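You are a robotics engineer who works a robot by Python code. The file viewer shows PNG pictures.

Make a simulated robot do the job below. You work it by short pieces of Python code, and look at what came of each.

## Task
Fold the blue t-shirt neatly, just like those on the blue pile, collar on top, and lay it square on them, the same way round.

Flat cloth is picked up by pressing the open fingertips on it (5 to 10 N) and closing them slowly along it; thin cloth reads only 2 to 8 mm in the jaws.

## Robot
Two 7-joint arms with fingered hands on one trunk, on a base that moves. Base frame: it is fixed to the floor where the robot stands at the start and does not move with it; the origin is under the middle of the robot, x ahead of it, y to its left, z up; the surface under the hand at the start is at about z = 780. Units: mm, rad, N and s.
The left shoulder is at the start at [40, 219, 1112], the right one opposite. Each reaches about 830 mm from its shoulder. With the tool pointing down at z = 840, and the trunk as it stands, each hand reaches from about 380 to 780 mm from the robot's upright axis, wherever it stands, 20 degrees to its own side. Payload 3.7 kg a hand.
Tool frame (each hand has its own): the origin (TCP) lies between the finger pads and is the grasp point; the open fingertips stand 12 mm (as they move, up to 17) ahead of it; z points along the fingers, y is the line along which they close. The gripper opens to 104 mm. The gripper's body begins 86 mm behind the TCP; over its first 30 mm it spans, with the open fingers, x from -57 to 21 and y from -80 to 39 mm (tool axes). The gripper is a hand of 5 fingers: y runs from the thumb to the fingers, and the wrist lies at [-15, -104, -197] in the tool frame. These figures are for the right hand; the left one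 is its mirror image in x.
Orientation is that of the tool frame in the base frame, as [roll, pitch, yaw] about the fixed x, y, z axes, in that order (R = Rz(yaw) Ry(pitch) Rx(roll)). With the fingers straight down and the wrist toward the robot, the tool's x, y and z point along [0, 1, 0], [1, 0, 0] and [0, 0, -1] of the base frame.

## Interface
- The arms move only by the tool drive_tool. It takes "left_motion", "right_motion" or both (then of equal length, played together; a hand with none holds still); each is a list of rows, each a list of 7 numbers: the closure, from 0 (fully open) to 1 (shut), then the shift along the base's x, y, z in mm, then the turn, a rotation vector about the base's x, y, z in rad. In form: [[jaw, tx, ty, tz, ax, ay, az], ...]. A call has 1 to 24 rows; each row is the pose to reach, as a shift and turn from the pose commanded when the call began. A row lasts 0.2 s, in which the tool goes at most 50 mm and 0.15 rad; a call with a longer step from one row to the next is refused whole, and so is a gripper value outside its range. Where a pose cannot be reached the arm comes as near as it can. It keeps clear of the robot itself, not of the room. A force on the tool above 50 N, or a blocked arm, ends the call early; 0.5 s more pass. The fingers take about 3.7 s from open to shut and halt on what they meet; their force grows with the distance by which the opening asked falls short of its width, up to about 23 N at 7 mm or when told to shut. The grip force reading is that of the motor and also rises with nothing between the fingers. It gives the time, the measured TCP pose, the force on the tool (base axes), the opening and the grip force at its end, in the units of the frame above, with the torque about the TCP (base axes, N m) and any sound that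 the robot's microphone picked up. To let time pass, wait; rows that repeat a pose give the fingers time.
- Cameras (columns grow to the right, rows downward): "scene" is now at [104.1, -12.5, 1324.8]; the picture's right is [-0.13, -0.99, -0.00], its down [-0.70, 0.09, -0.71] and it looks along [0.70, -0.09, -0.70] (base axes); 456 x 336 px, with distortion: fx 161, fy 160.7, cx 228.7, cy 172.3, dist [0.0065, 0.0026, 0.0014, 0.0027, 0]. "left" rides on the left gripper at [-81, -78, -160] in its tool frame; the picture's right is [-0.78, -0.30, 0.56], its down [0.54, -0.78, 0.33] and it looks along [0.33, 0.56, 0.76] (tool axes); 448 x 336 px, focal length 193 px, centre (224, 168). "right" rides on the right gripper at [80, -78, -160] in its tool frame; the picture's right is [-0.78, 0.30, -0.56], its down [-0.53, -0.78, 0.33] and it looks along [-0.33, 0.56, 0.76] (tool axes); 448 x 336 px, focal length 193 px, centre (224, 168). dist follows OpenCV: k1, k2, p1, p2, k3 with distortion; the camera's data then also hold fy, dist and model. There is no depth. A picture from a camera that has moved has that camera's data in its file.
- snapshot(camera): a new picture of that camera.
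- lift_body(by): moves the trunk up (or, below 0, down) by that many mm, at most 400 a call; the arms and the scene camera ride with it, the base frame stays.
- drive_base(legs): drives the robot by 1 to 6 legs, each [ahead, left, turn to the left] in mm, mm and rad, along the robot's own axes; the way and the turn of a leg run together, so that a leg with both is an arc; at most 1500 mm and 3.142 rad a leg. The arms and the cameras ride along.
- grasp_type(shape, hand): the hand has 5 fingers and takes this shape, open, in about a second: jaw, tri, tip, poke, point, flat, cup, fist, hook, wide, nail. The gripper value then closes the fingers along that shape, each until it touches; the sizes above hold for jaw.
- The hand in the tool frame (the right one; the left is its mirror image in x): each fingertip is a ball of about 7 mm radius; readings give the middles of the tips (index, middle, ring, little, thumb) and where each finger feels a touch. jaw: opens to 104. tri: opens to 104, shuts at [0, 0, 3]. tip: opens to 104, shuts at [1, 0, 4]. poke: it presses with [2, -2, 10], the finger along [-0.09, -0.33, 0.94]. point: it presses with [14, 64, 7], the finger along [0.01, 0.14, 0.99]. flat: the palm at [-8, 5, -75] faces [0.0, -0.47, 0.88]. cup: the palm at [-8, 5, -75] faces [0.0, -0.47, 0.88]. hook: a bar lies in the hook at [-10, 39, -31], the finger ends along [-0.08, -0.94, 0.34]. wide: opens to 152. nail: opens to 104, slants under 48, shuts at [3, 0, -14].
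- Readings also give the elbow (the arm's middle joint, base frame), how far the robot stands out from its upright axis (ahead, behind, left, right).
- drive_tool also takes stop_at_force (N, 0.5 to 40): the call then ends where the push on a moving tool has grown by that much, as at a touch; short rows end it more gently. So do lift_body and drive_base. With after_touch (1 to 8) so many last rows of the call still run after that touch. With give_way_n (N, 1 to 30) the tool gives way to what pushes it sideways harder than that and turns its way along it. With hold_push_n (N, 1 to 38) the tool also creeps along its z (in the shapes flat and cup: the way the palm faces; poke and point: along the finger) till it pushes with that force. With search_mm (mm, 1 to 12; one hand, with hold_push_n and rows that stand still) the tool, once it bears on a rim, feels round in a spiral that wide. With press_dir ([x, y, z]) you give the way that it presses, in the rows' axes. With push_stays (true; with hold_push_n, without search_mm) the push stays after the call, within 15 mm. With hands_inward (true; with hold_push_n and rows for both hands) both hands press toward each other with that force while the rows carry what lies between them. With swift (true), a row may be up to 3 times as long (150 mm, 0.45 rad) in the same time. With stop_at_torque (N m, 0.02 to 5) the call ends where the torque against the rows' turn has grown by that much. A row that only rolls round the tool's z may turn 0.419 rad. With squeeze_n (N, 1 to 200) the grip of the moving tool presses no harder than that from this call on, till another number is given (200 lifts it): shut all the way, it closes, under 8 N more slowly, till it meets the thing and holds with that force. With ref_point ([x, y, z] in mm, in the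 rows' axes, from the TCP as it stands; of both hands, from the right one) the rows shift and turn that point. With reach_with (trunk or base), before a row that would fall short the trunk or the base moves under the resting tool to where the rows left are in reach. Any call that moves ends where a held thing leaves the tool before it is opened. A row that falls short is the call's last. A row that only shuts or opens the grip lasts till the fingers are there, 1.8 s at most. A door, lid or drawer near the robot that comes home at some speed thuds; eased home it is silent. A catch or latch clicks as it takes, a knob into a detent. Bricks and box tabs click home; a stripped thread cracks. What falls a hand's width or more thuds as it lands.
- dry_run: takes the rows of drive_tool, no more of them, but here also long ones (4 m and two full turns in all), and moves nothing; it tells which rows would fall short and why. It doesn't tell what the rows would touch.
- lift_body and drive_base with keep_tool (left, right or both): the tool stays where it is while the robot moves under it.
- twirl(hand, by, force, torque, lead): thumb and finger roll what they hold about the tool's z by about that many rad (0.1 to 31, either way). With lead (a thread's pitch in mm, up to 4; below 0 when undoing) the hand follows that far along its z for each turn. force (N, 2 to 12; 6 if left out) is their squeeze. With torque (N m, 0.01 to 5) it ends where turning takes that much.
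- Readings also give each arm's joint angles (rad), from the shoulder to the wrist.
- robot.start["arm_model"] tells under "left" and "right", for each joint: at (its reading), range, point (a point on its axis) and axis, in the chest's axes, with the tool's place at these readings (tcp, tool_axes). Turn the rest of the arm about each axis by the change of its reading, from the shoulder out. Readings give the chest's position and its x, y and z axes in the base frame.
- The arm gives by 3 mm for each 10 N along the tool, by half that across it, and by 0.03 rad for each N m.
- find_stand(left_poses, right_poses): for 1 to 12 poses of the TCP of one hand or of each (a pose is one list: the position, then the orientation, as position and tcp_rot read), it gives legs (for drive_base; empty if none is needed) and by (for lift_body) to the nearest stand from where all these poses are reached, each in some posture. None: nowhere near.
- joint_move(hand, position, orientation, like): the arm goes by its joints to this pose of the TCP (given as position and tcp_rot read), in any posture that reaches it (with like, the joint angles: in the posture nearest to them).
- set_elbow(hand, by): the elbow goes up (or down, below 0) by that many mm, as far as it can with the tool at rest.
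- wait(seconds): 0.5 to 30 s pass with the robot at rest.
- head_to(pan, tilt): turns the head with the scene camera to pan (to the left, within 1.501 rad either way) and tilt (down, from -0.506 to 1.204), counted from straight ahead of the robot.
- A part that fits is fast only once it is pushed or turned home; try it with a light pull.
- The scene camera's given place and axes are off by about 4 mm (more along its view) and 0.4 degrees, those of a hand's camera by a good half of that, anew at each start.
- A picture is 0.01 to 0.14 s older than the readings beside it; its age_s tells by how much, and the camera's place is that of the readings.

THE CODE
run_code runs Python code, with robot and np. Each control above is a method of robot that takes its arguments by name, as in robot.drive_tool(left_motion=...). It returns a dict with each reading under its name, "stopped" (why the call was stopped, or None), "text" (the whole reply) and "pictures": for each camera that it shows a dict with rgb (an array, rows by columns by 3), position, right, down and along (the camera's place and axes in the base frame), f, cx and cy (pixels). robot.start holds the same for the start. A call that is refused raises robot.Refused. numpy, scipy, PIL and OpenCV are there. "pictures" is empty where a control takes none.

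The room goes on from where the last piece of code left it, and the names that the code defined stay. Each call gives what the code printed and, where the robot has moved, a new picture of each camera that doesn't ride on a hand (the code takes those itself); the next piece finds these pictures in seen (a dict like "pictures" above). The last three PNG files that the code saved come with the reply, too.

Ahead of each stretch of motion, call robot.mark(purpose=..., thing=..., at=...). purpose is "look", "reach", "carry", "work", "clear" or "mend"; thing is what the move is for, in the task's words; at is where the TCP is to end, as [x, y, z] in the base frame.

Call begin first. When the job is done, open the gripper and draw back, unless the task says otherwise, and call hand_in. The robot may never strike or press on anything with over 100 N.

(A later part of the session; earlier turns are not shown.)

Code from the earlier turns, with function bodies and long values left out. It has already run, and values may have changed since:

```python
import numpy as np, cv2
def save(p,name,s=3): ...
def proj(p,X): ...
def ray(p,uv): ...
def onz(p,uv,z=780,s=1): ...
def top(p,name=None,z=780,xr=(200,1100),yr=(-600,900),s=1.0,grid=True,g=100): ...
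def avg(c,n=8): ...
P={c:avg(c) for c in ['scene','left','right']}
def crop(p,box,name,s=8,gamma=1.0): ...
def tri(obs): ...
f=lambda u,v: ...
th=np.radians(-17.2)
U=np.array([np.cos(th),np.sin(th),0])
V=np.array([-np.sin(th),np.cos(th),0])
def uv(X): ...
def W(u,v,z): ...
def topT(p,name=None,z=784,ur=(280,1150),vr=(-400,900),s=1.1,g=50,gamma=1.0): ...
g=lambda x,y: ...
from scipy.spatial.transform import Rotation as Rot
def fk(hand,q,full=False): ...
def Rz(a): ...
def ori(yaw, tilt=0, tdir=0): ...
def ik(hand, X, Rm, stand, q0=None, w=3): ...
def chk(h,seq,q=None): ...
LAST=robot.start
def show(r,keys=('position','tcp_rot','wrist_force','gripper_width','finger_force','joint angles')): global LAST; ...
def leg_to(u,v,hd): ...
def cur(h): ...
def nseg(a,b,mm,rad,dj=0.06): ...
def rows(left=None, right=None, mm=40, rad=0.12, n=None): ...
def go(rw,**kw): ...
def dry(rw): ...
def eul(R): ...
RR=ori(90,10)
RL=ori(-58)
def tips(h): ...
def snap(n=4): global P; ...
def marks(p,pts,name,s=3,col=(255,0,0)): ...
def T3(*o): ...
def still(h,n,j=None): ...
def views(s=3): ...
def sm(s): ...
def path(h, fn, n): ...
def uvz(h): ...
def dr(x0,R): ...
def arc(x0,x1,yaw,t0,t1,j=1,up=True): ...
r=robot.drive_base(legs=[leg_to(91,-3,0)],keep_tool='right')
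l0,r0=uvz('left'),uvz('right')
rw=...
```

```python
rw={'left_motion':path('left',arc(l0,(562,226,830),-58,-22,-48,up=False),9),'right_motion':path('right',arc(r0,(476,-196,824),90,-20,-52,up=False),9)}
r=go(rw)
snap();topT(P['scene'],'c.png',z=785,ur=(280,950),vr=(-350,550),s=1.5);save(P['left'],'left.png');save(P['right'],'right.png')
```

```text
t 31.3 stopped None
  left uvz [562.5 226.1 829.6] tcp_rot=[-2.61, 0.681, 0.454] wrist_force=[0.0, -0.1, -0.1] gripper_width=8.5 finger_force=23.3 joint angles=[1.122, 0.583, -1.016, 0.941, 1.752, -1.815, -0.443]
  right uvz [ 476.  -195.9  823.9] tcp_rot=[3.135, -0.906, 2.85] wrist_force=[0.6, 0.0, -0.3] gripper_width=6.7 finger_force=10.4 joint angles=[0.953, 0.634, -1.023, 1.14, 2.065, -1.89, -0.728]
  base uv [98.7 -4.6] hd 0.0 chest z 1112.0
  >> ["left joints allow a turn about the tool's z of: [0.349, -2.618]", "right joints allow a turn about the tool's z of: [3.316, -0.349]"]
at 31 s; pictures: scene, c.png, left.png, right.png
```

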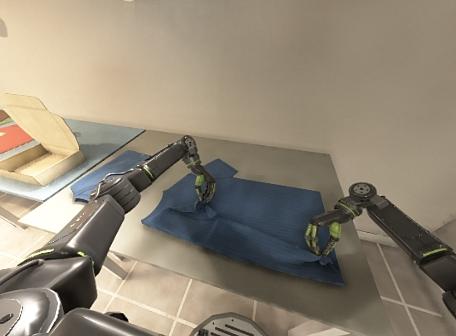

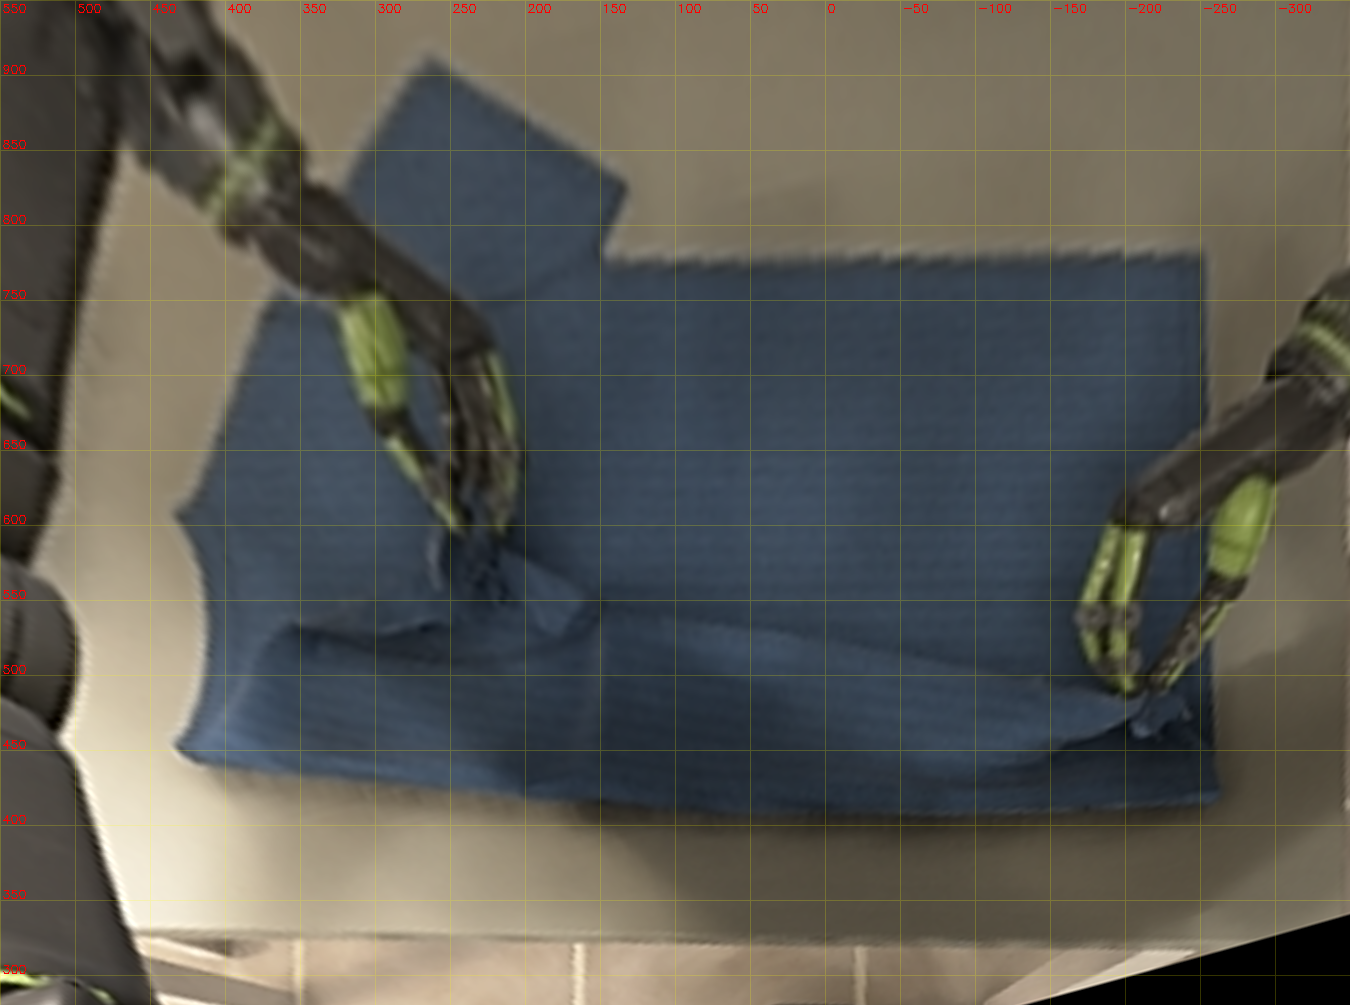

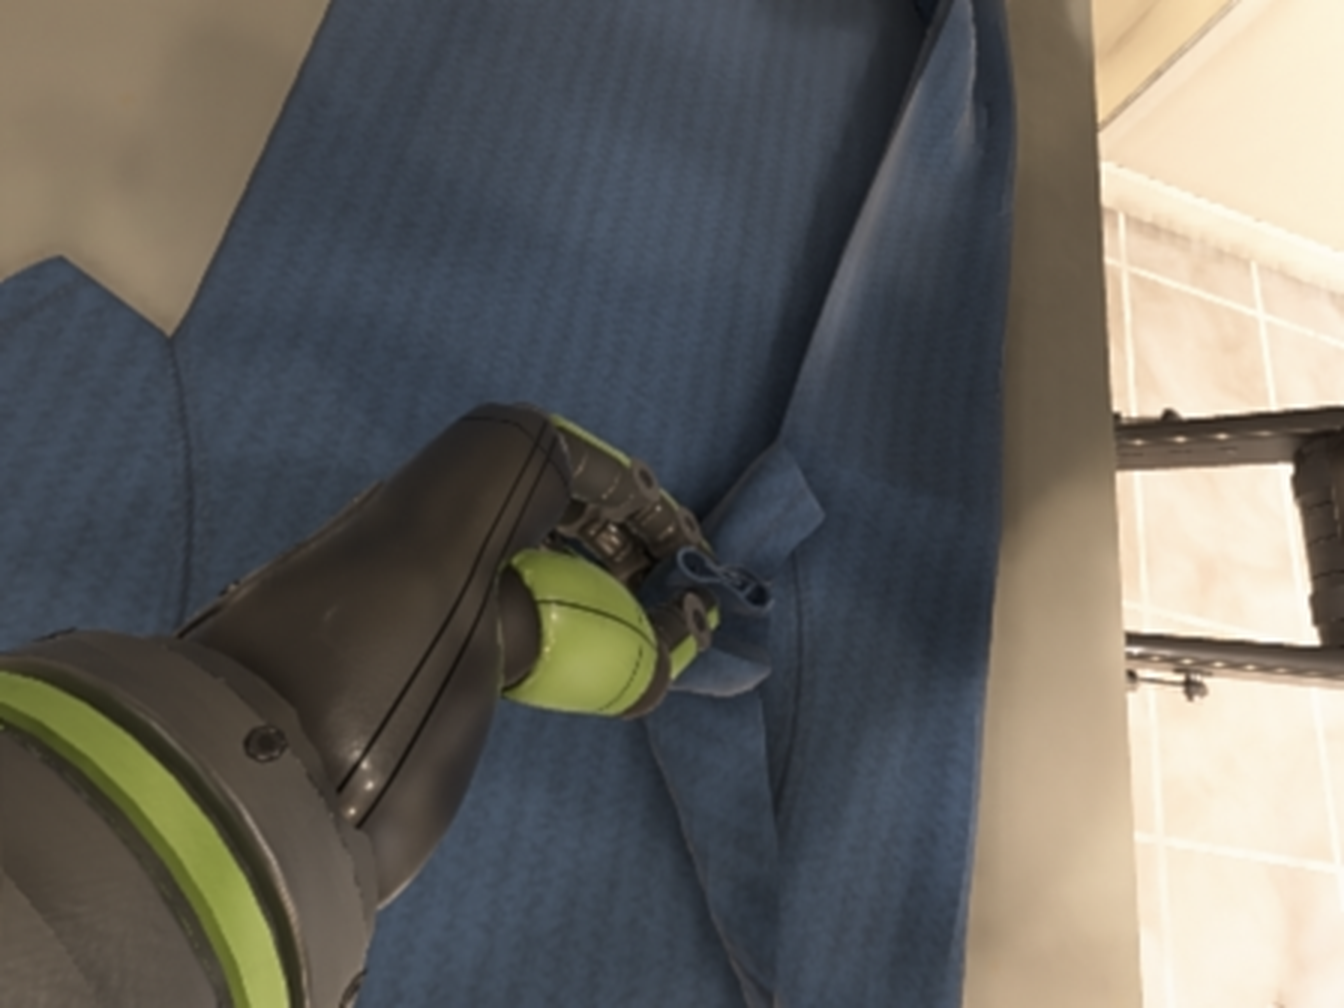

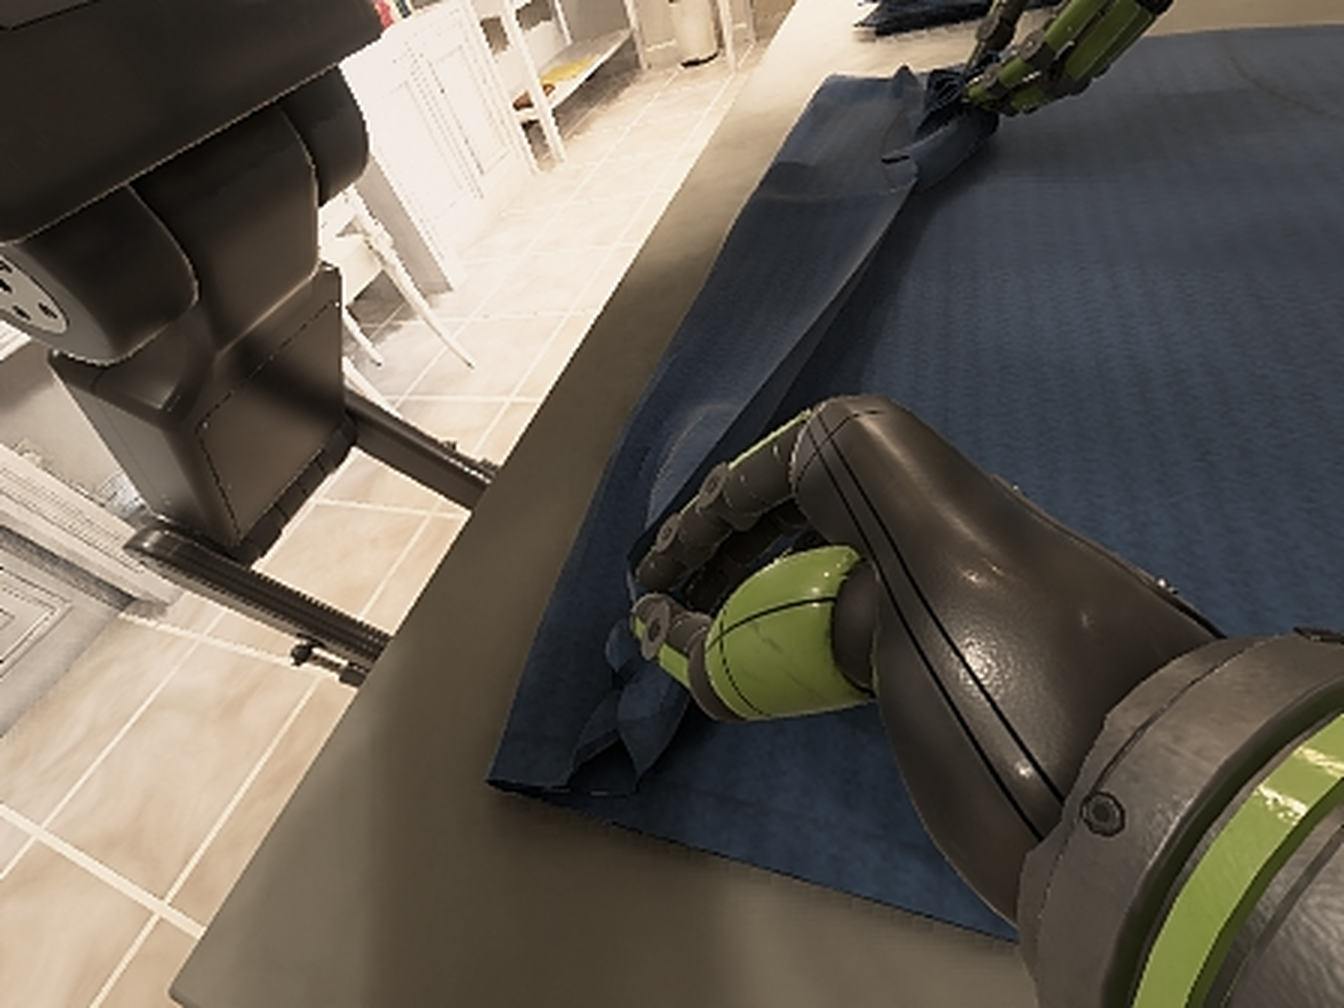

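```python
def stand():
    x,y,hd=LAST['robot x, y, heading']; c=np.array(LAST['chest position']); return (c@U,c@V,np.degrees(hd-th),c[2])
st=stand();print(st)
for h,X,yaws in (('left',(525,240,850),(-58,-75,-90)),('right',(465,-196,845),(90,))):
    for yw in yaws:
        q=LAST[h+'_joint angles']
        for t in (-50,-60,-70,-80,-90,-100):
            q,e=ik(h,W(*X),ori(yw,t),st,q)
            pts=fk(h,q,True)[2]
            print(h,yw,t,'err %.1f'%e,q.round(2),'elbow',pts[3].round(),'wrist z',round(pts[5][2]+st[3]))
crop(P['left'],(180,110,330,336),'a.png',5,0.6)
crop(P['right'],(150,130,290,290),'b.png',6,0.5)
crop(P['right'],(240,0,380,100),'c.png',8,0.5)
```

```text
(np.float64(101.69934573502545), np.float64(-2.540290744730069), np.float64(0.011266146075302573), np.float64(1112.0))
left -58 -50 err 0.0 [ 1.07  0.71 -0.99  1.16  1.82 -1.84 -0.33] elbow [ 264.  415. -111.] wrist z 1009
left -58 -60 err 0.0 [ 1.1   0.61 -1.03  0.94  1.85 -1.97 -0.34] elbow [ 284.  388. -112.] wrist z 985
left -58 -70 err 0.0 [ 1.28  0.52 -1.53  0.67  2.2  -1.98 -0.45] elbow [311. 362. -79.] wrist z 957
left -58 -80 err 14.0 [ 1.43  0.4  -2.29  0.54  2.83 -1.98 -0.59] elbow [332. 329. -53.] wrist z 933
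left -58 -90 err 41.9 [ 1.42  0.44 -2.24  0.65  2.83 -1.98 -0.47] elbow [326. 343. -57.] wrist z 913
left -58 -100 err 69.1 [ 1.38  0.5  -2.17  0.74  2.83 -1.98 -0.33] elbow [317. 357. -66.] wrist z 892
left -75 -50 err 0.0 [ 1.07  0.63 -0.96  0.97  1.9  -1.96 -0.63] elbow [ 277.  394. -118.] wrist z 986
left -75 -60 err 0.0 [ 1.23  0.56 -1.38  0.72  2.19 -1.98 -0.71] elbow [303. 372. -89.] wrist z 959
left -75 -70 err 10.4 [ 1.42  0.43 -2.19  0.56  2.83 -1.98 -0.87] elbow [327. 339. -56.] wrist z 934
left -75 -80 err 37.3 [ 1.39  0.48 -2.13  0.65  2.83 -1.98 -0.73] elbow [321. 351. -62.] wrist z 915
left -75 -90 err 63.1 [ 1.34  0.52 -2.05  0.73  2.83 -1.98 -0.58] elbow [312. 364. -73.] wrist z 894
left -75 -100 err 86.9 [ 1.27  0.57 -1.93  0.81  2.83 -1.98 -0.41] elbow [300. 377. -89.] wrist z 872
left -90 -50 err 0.0 [ 1.22  0.58 -1.33  0.78  2.2  -1.98 -0.97] elbow [298. 379. -90.] wrist z 965
left -90 -60 err 8.4 [ 1.42  0.46 -2.14  0.59  2.83 -1.98 -1.14] elbow [326. 345. -53.] wrist z 940
left -90 -70 err 35.6 [ 1.39  0.5  -2.08  0.68  2.83 -1.98 -1.  ] elbow [319. 356. -60.] wrist z 921
left -90 -80 err 61.5 [ 1.34  0.54 -2.    0.75  2.83 -1.98 -0.85] elbow [310. 367. -73.] wrist z 900
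left -90 -90 err 85.0 [ 1.26  0.58 -1.87  0.81  2.83 -1.98 -0.67] elbow [298. 379. -90.] wrist z 878
left -90 -100 err 105.0 [ 1.14  0.62 -1.69  0.86  2.83 -1.98 -0.46] elbow [ 282.  389. -114.] wrist z 854
right 90 -50 err 0.0 [ 0.95  0.69 -1.    1.27  2.09 -1.86 -0.67] elbow [ 252. -407. -138.] wrist z 960
right 90 -60 err 0.0 [ 0.96  0.61 -1.03  1.1   2.15 -1.97 -0.63] elbow [ 264. -387. -145.] wrist z 931
right 90 -70 err 0.0 [ 1.1   0.58 -1.4   0.92  2.42 -1.98 -0.7 ] elbow [ 286. -375. -121.] wrist z 898
right 90 -80 err 7.1 [ 1.26  0.5  -1.94  0.81  2.83 -1.98 -0.81] elbow [ 310. -354.  -92.] wrist z 868
right 90 -90 err 30.5 [ 1.18  0.54 -1.83  0.87  2.83 -1.98 -0.65] elbow [ 297. -365. -110.] wrist z 847
right 90 -100 err 50.8 [ 1.07  0.58 -1.68  0.92  2.83 -1.98 -0.47] elbow [ 280. -374. -132.] wrist z 824
at 31 s; pictures: a.png, b.png, c.png
```

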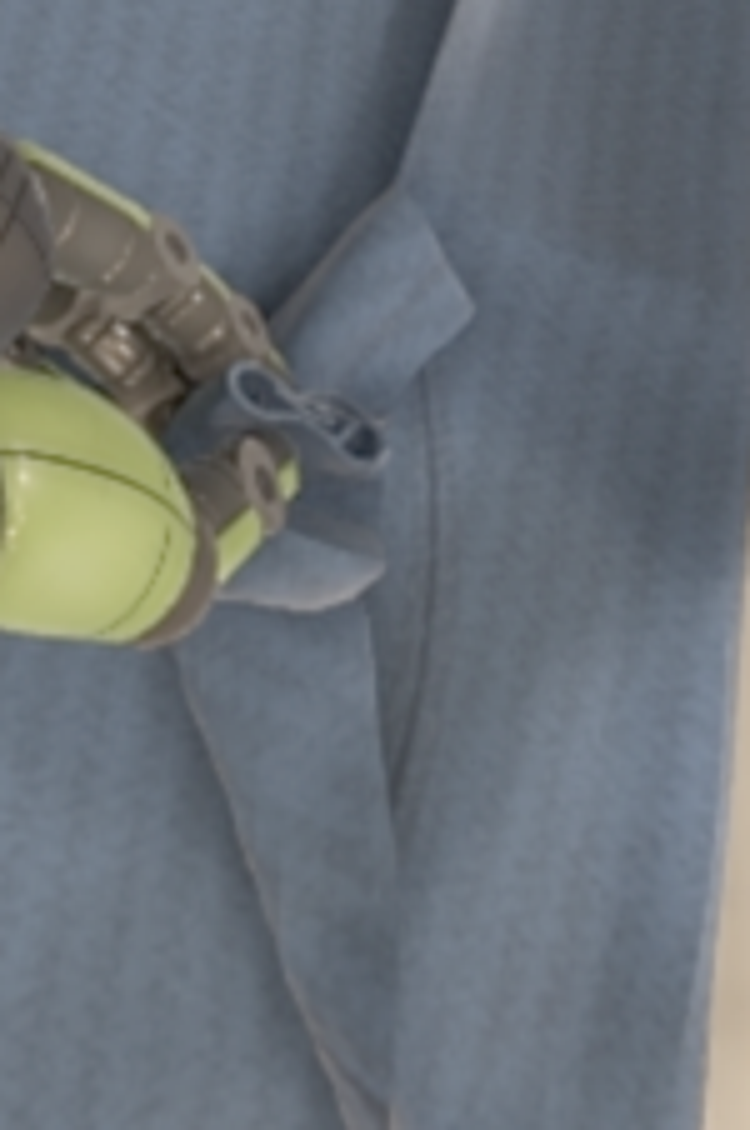

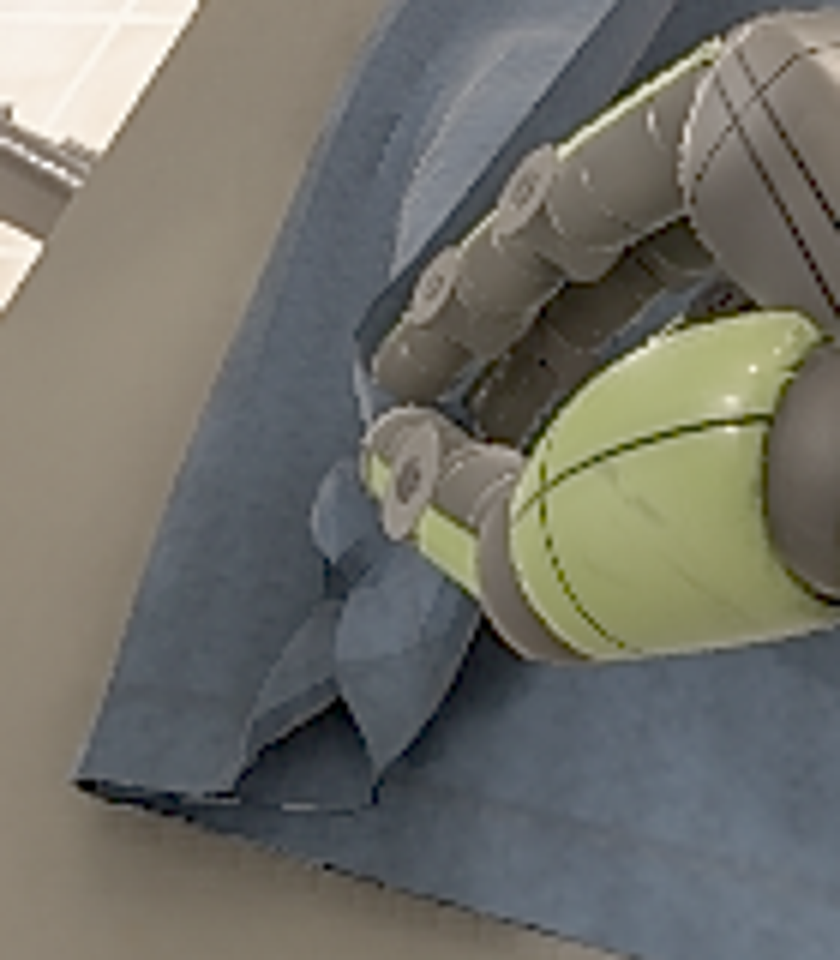

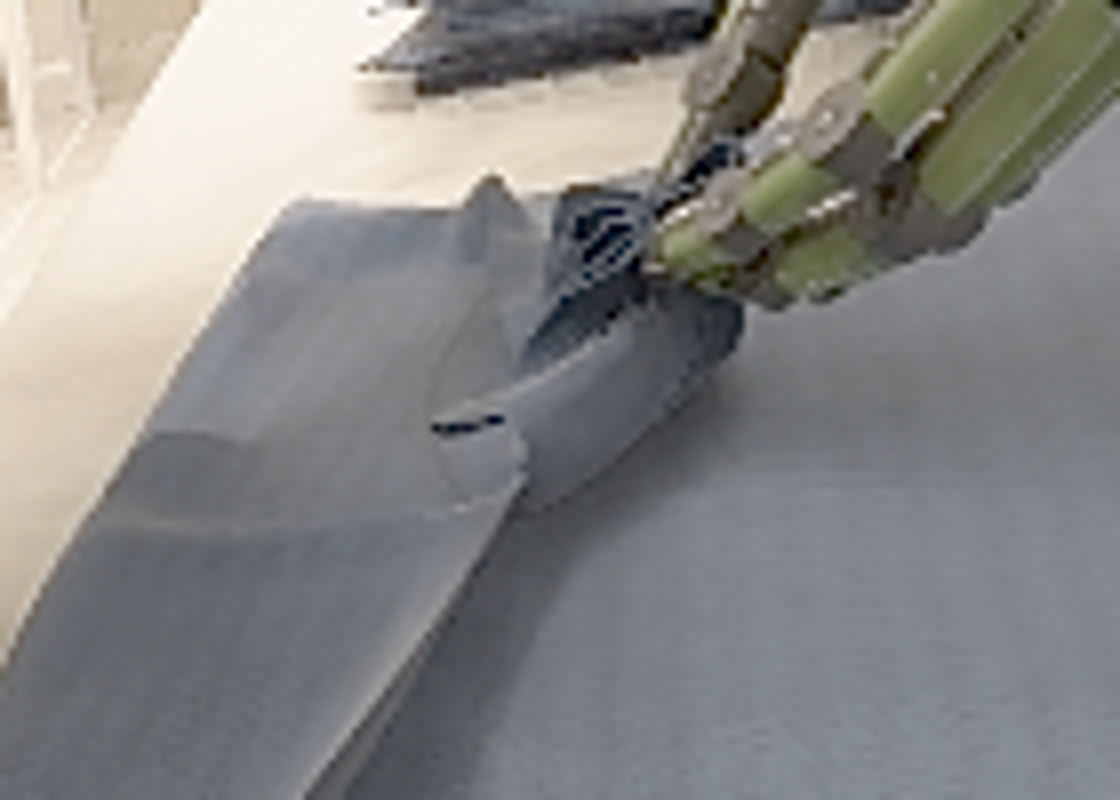

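```python
from scipy.interpolate import CubicSpline, PchipInterpolator
def spl(h,wps,ease=0.6):
    # wps: list of (jaw,u,v,z,yaw,tilt) incl. start
    A=np.array(wps,float); A[0,1:4]=uvz(h)
    t=np.linspace(0,1,len(A)); cs=PchipInterpolator(t,A)
    def fn(s):
        a=cs(sm(s)*ease+s*(1-ease)); return float(np.clip(a[0],0,1)),a[1:4],ori(a[4],a[5])
    return fn
rw={'left_motion':path('left',spl('left',[(1,0,0,0,-58,-48),(1,515,234,872,-58,-55),(1,455,242,900,-58,-60)]),10),
    'right_motion':path('right',spl('right',[(1,0,0,0,90,-52),(1,455,-196,843,90,-56),(1,430,-196,853,90,-60)]),10)}
dry(rw)
robot.mark(purpose='mend',thing='blue t-shirt (ease the near fold back out)',at=W(455,242,900).tolist())
r=go(rw)
snap();topT(P['scene'],'c.png',z=785,ur=(280,950),vr=(-350,550),s=1.5);save(P['left'],'left.png');save(P['right'],'right.png')
```

```text
10 rows: every row is in reach
left fingertips at the last pose, as now bent (base frame): [[499.0, 82.0, 896.0], [510.0, 92.0, 885.0], [520.0, 100.0, 876.0], [539.0, 102.0, 871.0], [505.0, 95.0, 903.0]]
right fingertips at the last pose, as now bent (base frame): [[350.0, -301.0, 856.0], [358.0, -304.0, 841.0], [367.0, -313.0, 829.0], [386.0, -316.0, 821.0], [350.0, -317.0, 854.0]]
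t 33.9 stopped None
  left uvz [455.2 241.7 900. ] tcp_rot=[-2.401, 0.83, 0.592] wrist_force=[0.2, -0.3, -0.3] gripper_width=6.7 finger_force=23.4 joint angles=[1.11, 0.89, -1.105, 1.433, 2.091, -1.859, -0.108]
  right uvz [ 430.7 -196.4  852.8] tcp_rot=[-3.135, -1.047, 2.832] wrist_force=[0.3, 0.2, -0.6] gripper_width=6.7 finger_force=10.3 joint angles=[0.927, 0.744, -1.077, 1.332, 2.227, -1.862, -0.562]
  base uv [98.7 -4.6] hd 0.0 chest z 1112.5
  >> ["left joints allow a turn about the tool's z of: [0.698, -2.618]", "right joints allow a turn about the tool's z of: [3.316, -0.524]"]
at 34 s; pictures: scene, c.png, left.png, right.png
```

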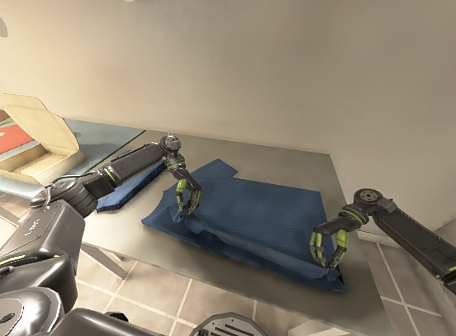

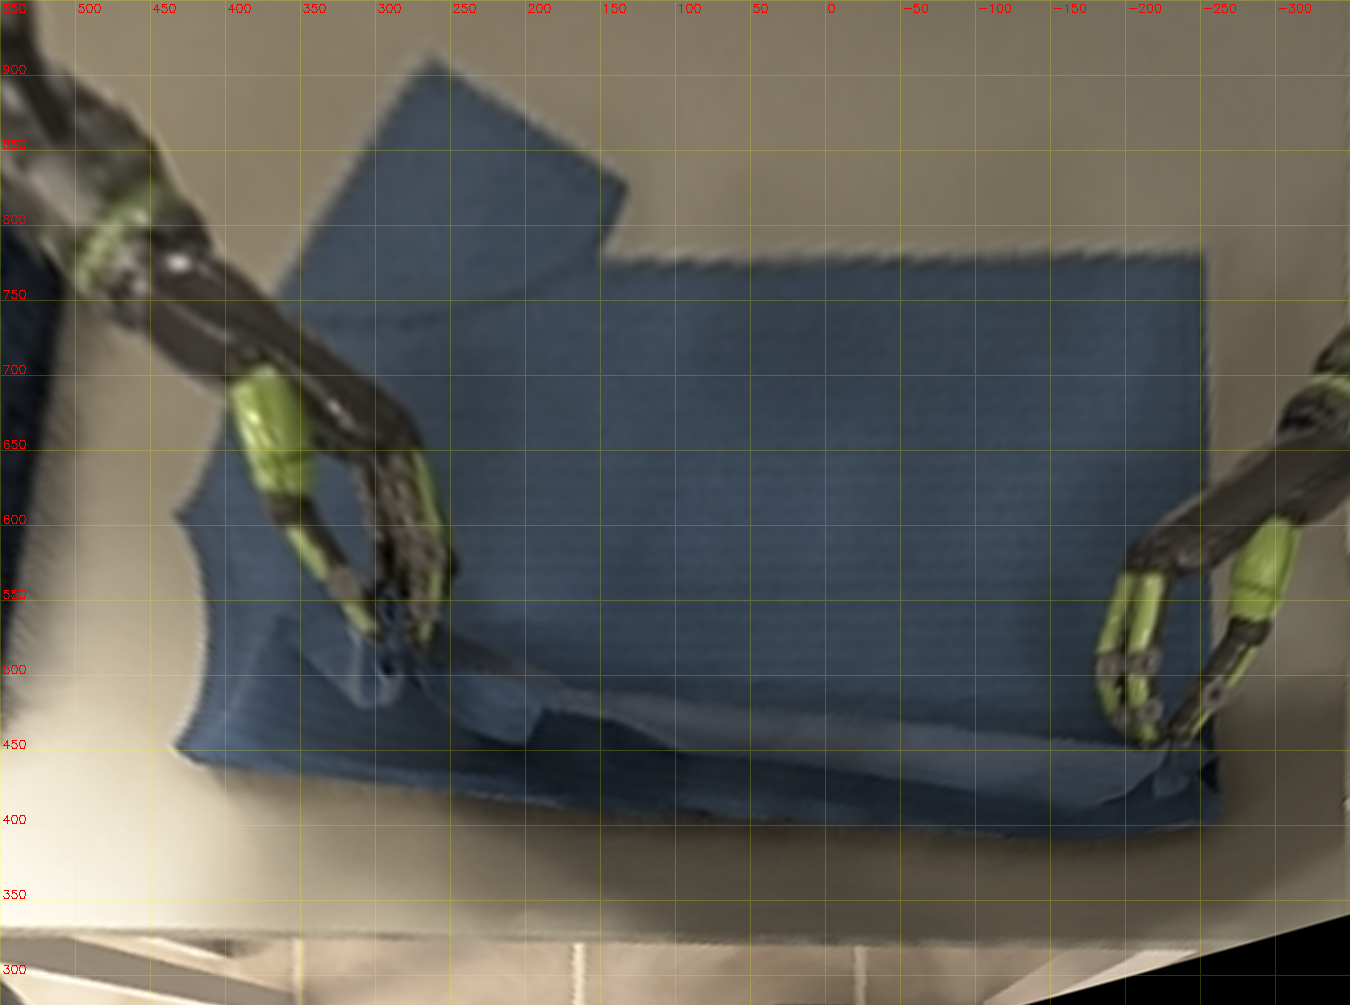

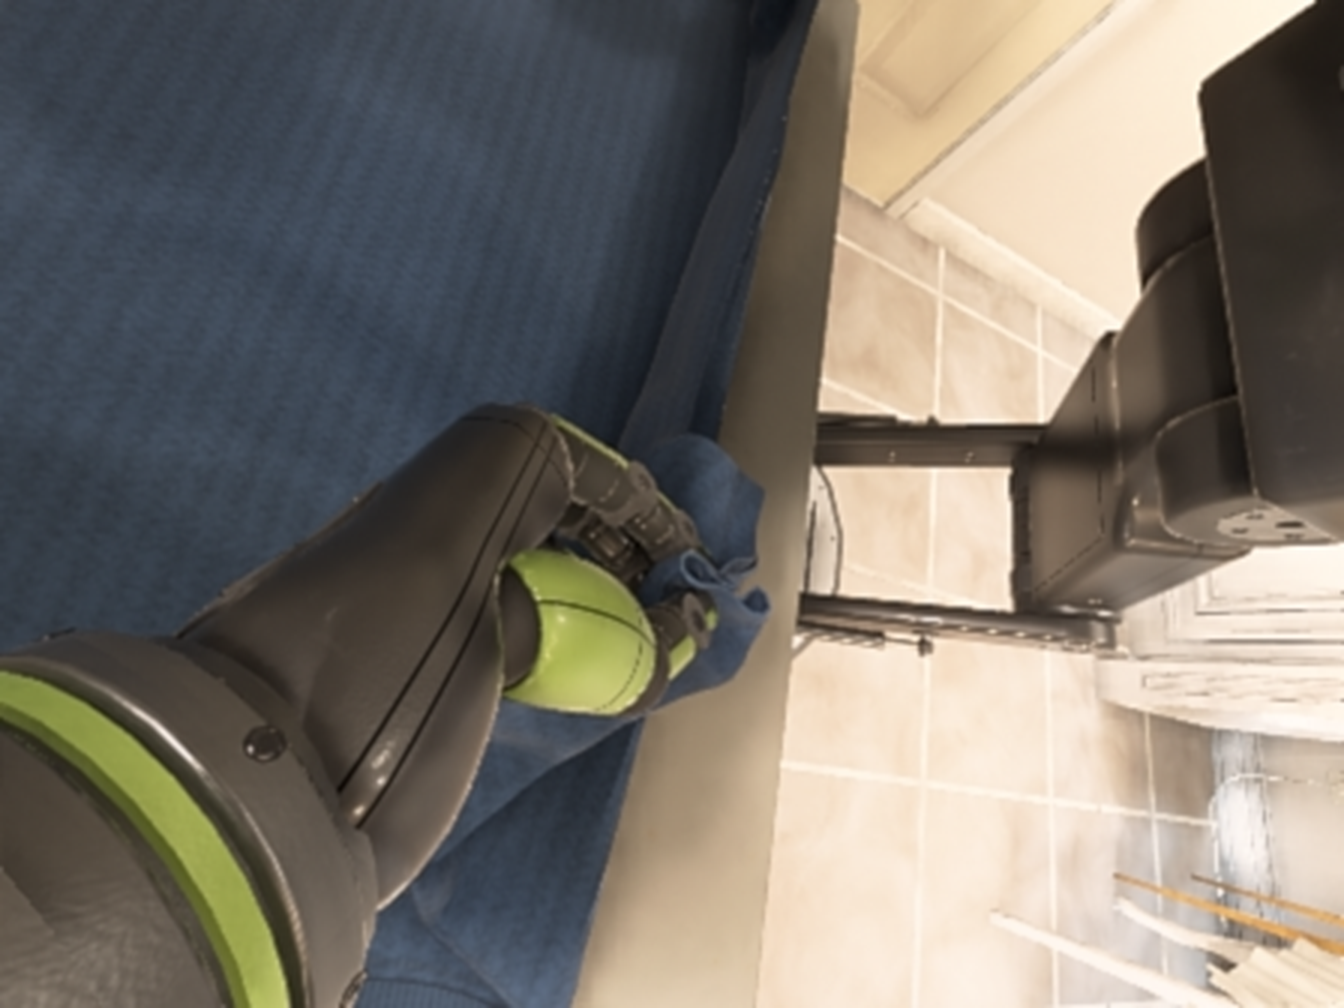

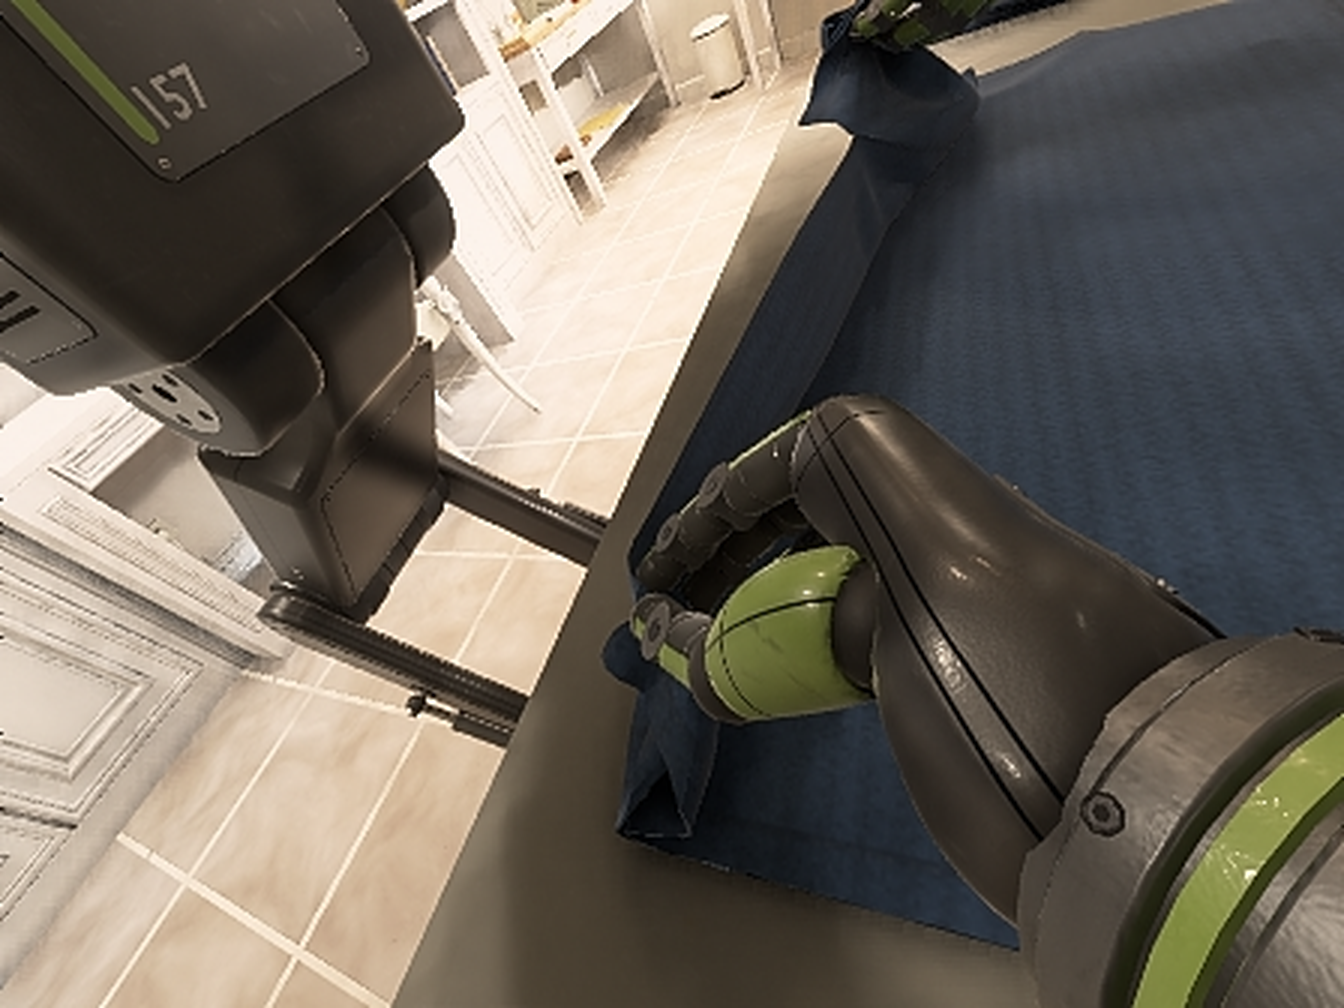

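```python
rw={'left_motion':path('left',spl('left',[(1,0,0,0,-58,-60),(1,385,238,935,-58,-56),(1,318,234,940,-58,-50)]),9),
    'right_motion':path('right',spl('right',[(1,0,0,0,90,-60),(1,428,-196,854,90,-60),(1,425,-196,855,90,-60)]),9)}
dry(rw)
robot.mark(purpose='mend',thing='blue t-shirt (ease the near fold back out)',at=W(318,234,940).tolist())
r=go(rw)
snap();topT(P['scene'],'c.png',z=785,ur=(280,950),vr=(-350,550),s=1.5);save(P['left'],'left.png');save(P['right'],'right.png')
```

```text
9 rows: every row is in reach
left fingertips at the last pose, as now bent (base frame): [[366.0, 115.0, 934.0], [379.0, 125.0, 927.0], [391.0, 134.0, 919.0], [410.0, 135.0, 917.0], [371.0, 129.0, 941.0]]
right fingertips at the last pose, as now bent (base frame): [[345.0, -299.0, 858.0], [353.0, -303.0, 844.0], [361.0, -310.0, 831.0], [380.0, -314.0, 823.0], [345.0, -315.0, 856.0]]
t 36.3 stopped None
  left uvz [317.6 234.1 939.5] tcp_rot=[-2.575, 0.702, 0.477] wrist_force=[0.2, -0.1, -0.4] gripper_width=6.7 finger_force=23.1 joint angles=[0.995, 1.335, -0.972, 2.166, 2.183, -1.574, 0.058]
  right uvz [ 424.6 -195.3  854.6] tcp_rot=[-3.135, -1.047, 2.832] wrist_force=[0.4, 0.5, -0.6] gripper_width=6.7 finger_force=10.4 joint angles=[0.918, 0.757, -1.073, 1.363, 2.232, -1.85, -0.55]
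  base uv [98.7 -4.6] hd 0.0 chest z 1112.5
  >> ["left joints allow a turn about the tool's z of: [2.793, -3.316]", "right joints allow a turn about the tool's z of: [3.316, -0.524]"]
at 37 s; pictures: scene, c.png, left.png, right.png
```

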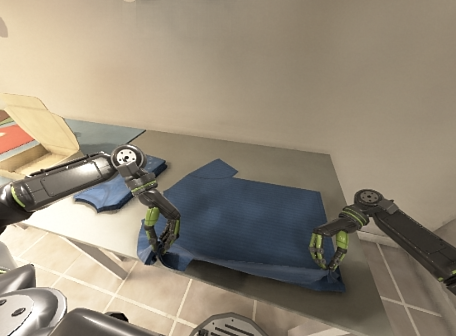

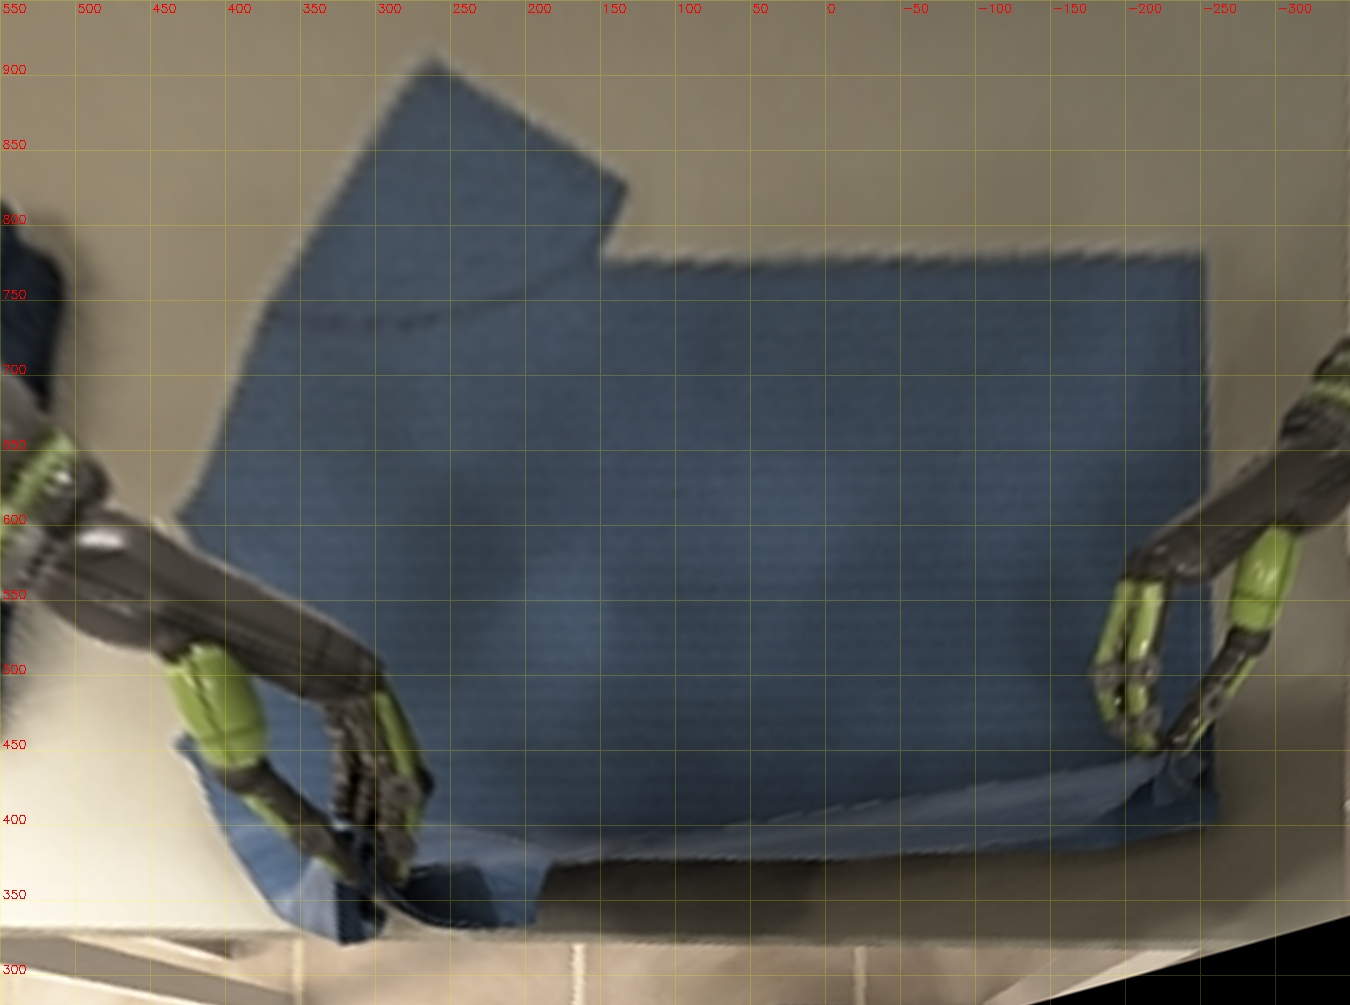

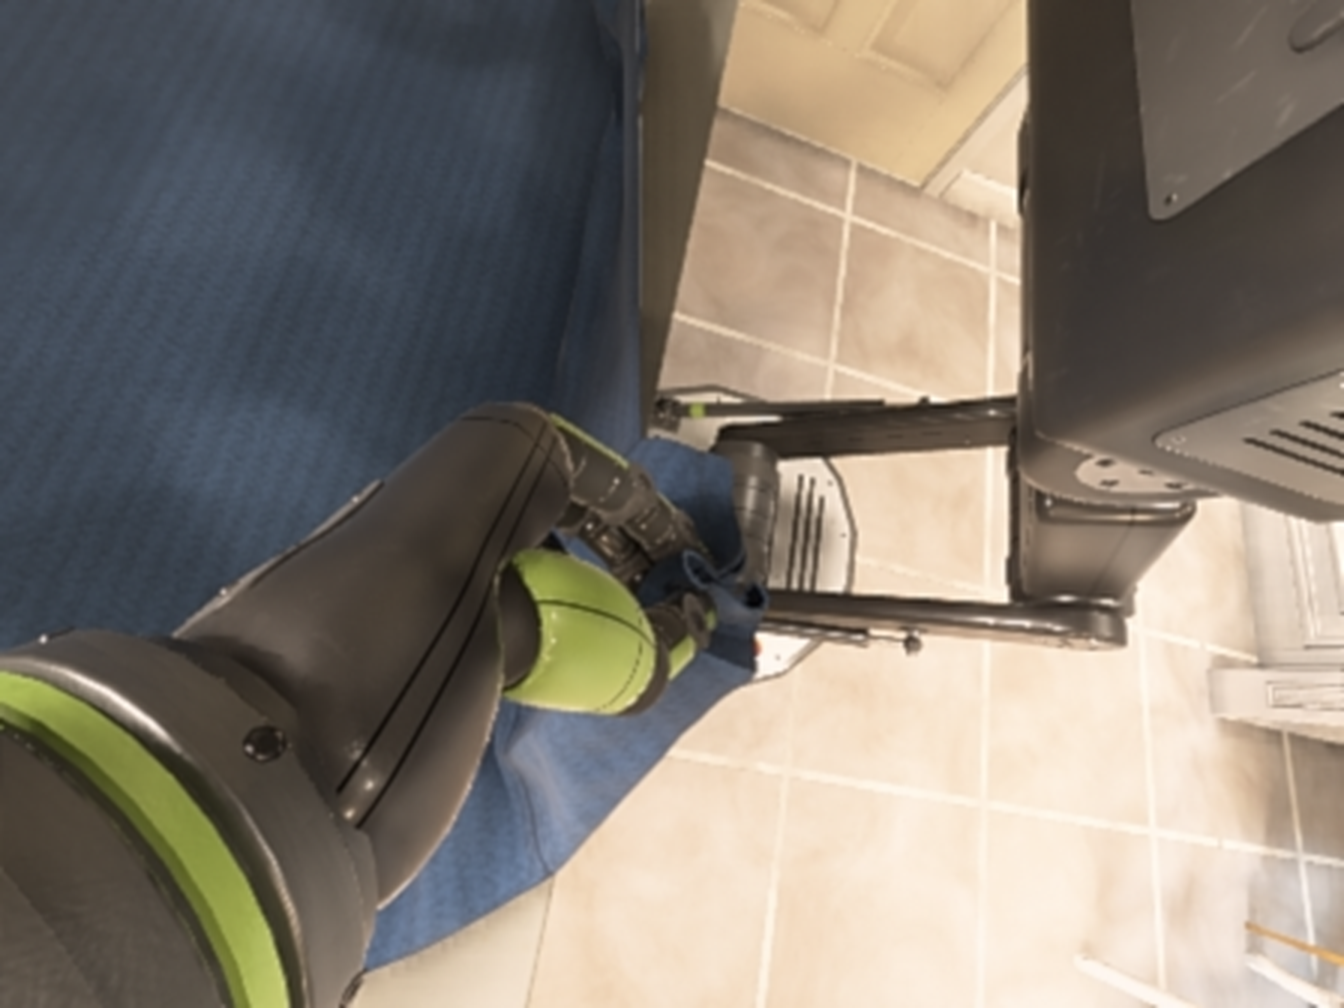

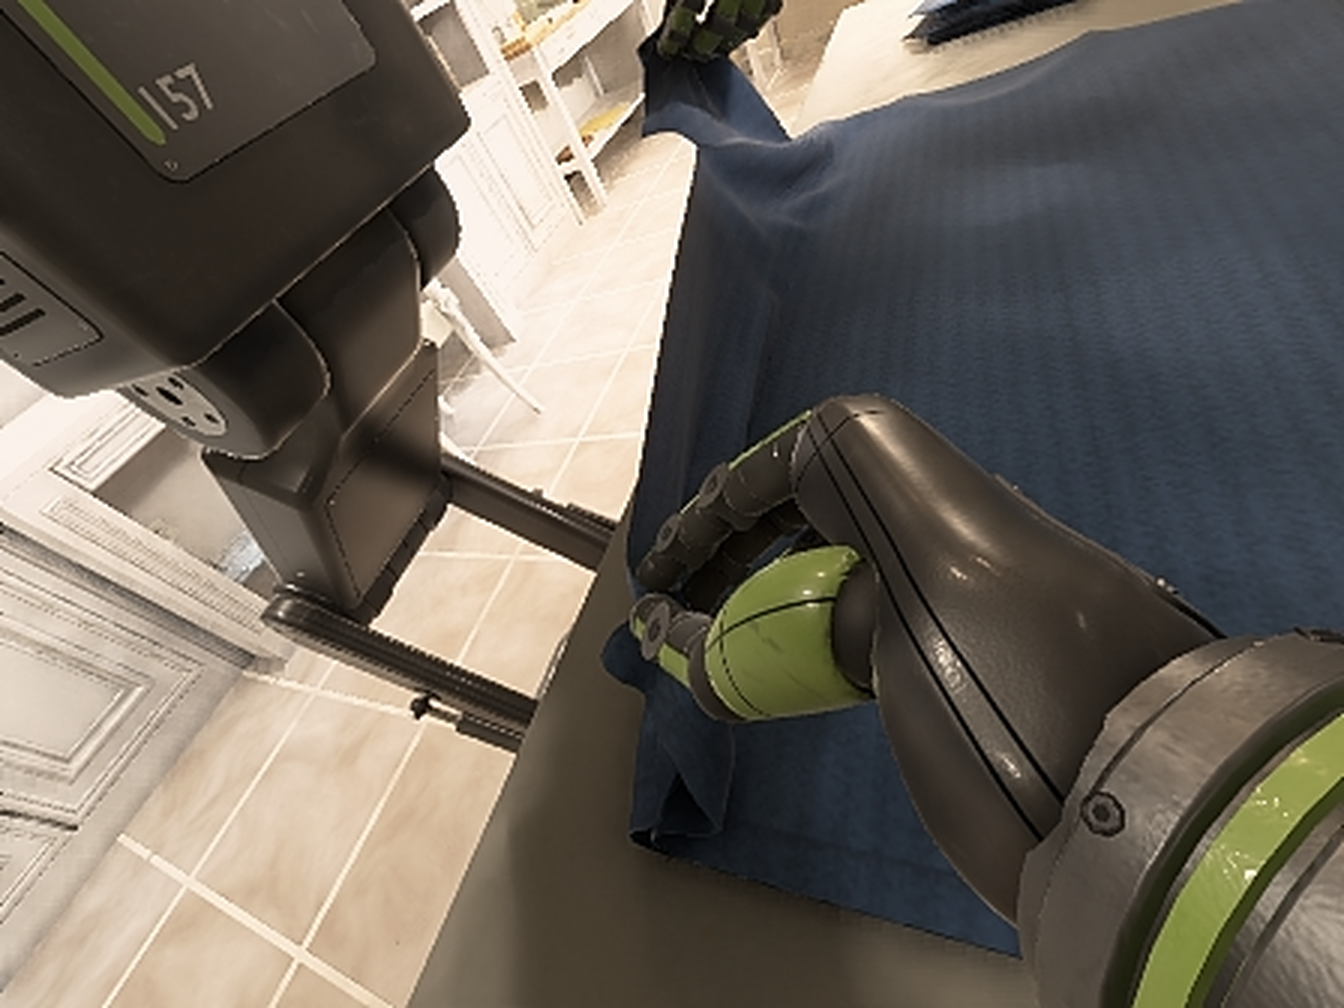

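```python
rw={'left_motion':path('left',spl('left',[(1,0,0,0,-58,-50),(1,375,232,908,-58,-55),(1,445,232,885,-58,-60),(1,498,232,852,-58,-64)]),13),
    'right_motion':path('right',spl('right',[(1,0,0,0,90,-60),(1,434,-196,849,90,-61),(1,445,-196,842,90,-63),(1,456,-196,833,90,-65)]),13)}
dry(rw)
robot.mark(purpose='work',thing='blue t-shirt (fold the near side over)',at=W(498,232,852).tolist())
r=go(rw)
def v3():
    snap();topT(P['scene'],'c.png',z=785,ur=(280,950),vr=(-350,550),s=1.5,gamma=0.75);save(P['left'],'left.png');save(P['right'],'right.png')
v3()
```

```text
13 rows: every row is in reach
left fingertips at the last pose, as now bent (base frame): [[536.0, 61.0, 848.0], [547.0, 71.0, 838.0], [557.0, 80.0, 828.0], [576.0, 81.0, 822.0], [543.0, 74.0, 854.0]]
right fingertips at the last pose, as now bent (base frame): [[375.0, -309.0, 837.0], [382.0, -312.0, 822.0], [389.0, -320.0, 808.0], [407.0, -323.0, 799.0], [375.0, -325.0, 834.0]]
t 39.7 stopped None
  left uvz [498.2 231.9 852.3] tcp_rot=[-2.313, 0.866, 0.651] wrist_force=[-0.2, -0.7, -0.7] gripper_width=6.4 finger_force=22.8 joint angles=[1.115, 0.681, -1.155, 1.073, 1.997, -1.922, -0.257]
  right uvz [ 455.3 -196.3  833. ] tcp_rot=[-3.142, -1.138, 2.843] wrist_force=[0.3, -0.3, -0.5] gripper_width=6.7 finger_force=10.4 joint angles=[0.953, 0.611, -1.103, 1.059, 2.208, -1.976, -0.63]
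  base uv [98.7 -4.6] hd 0.0 chest z 1111.6
  >> ["left joints allow a turn about the tool's z of: [0.349, -2.443]", "right joints allow a turn about the tool's z of: [3.142, -0.175]"]
at 40 s; pictures: scene, c.png, left.png, right.png
```

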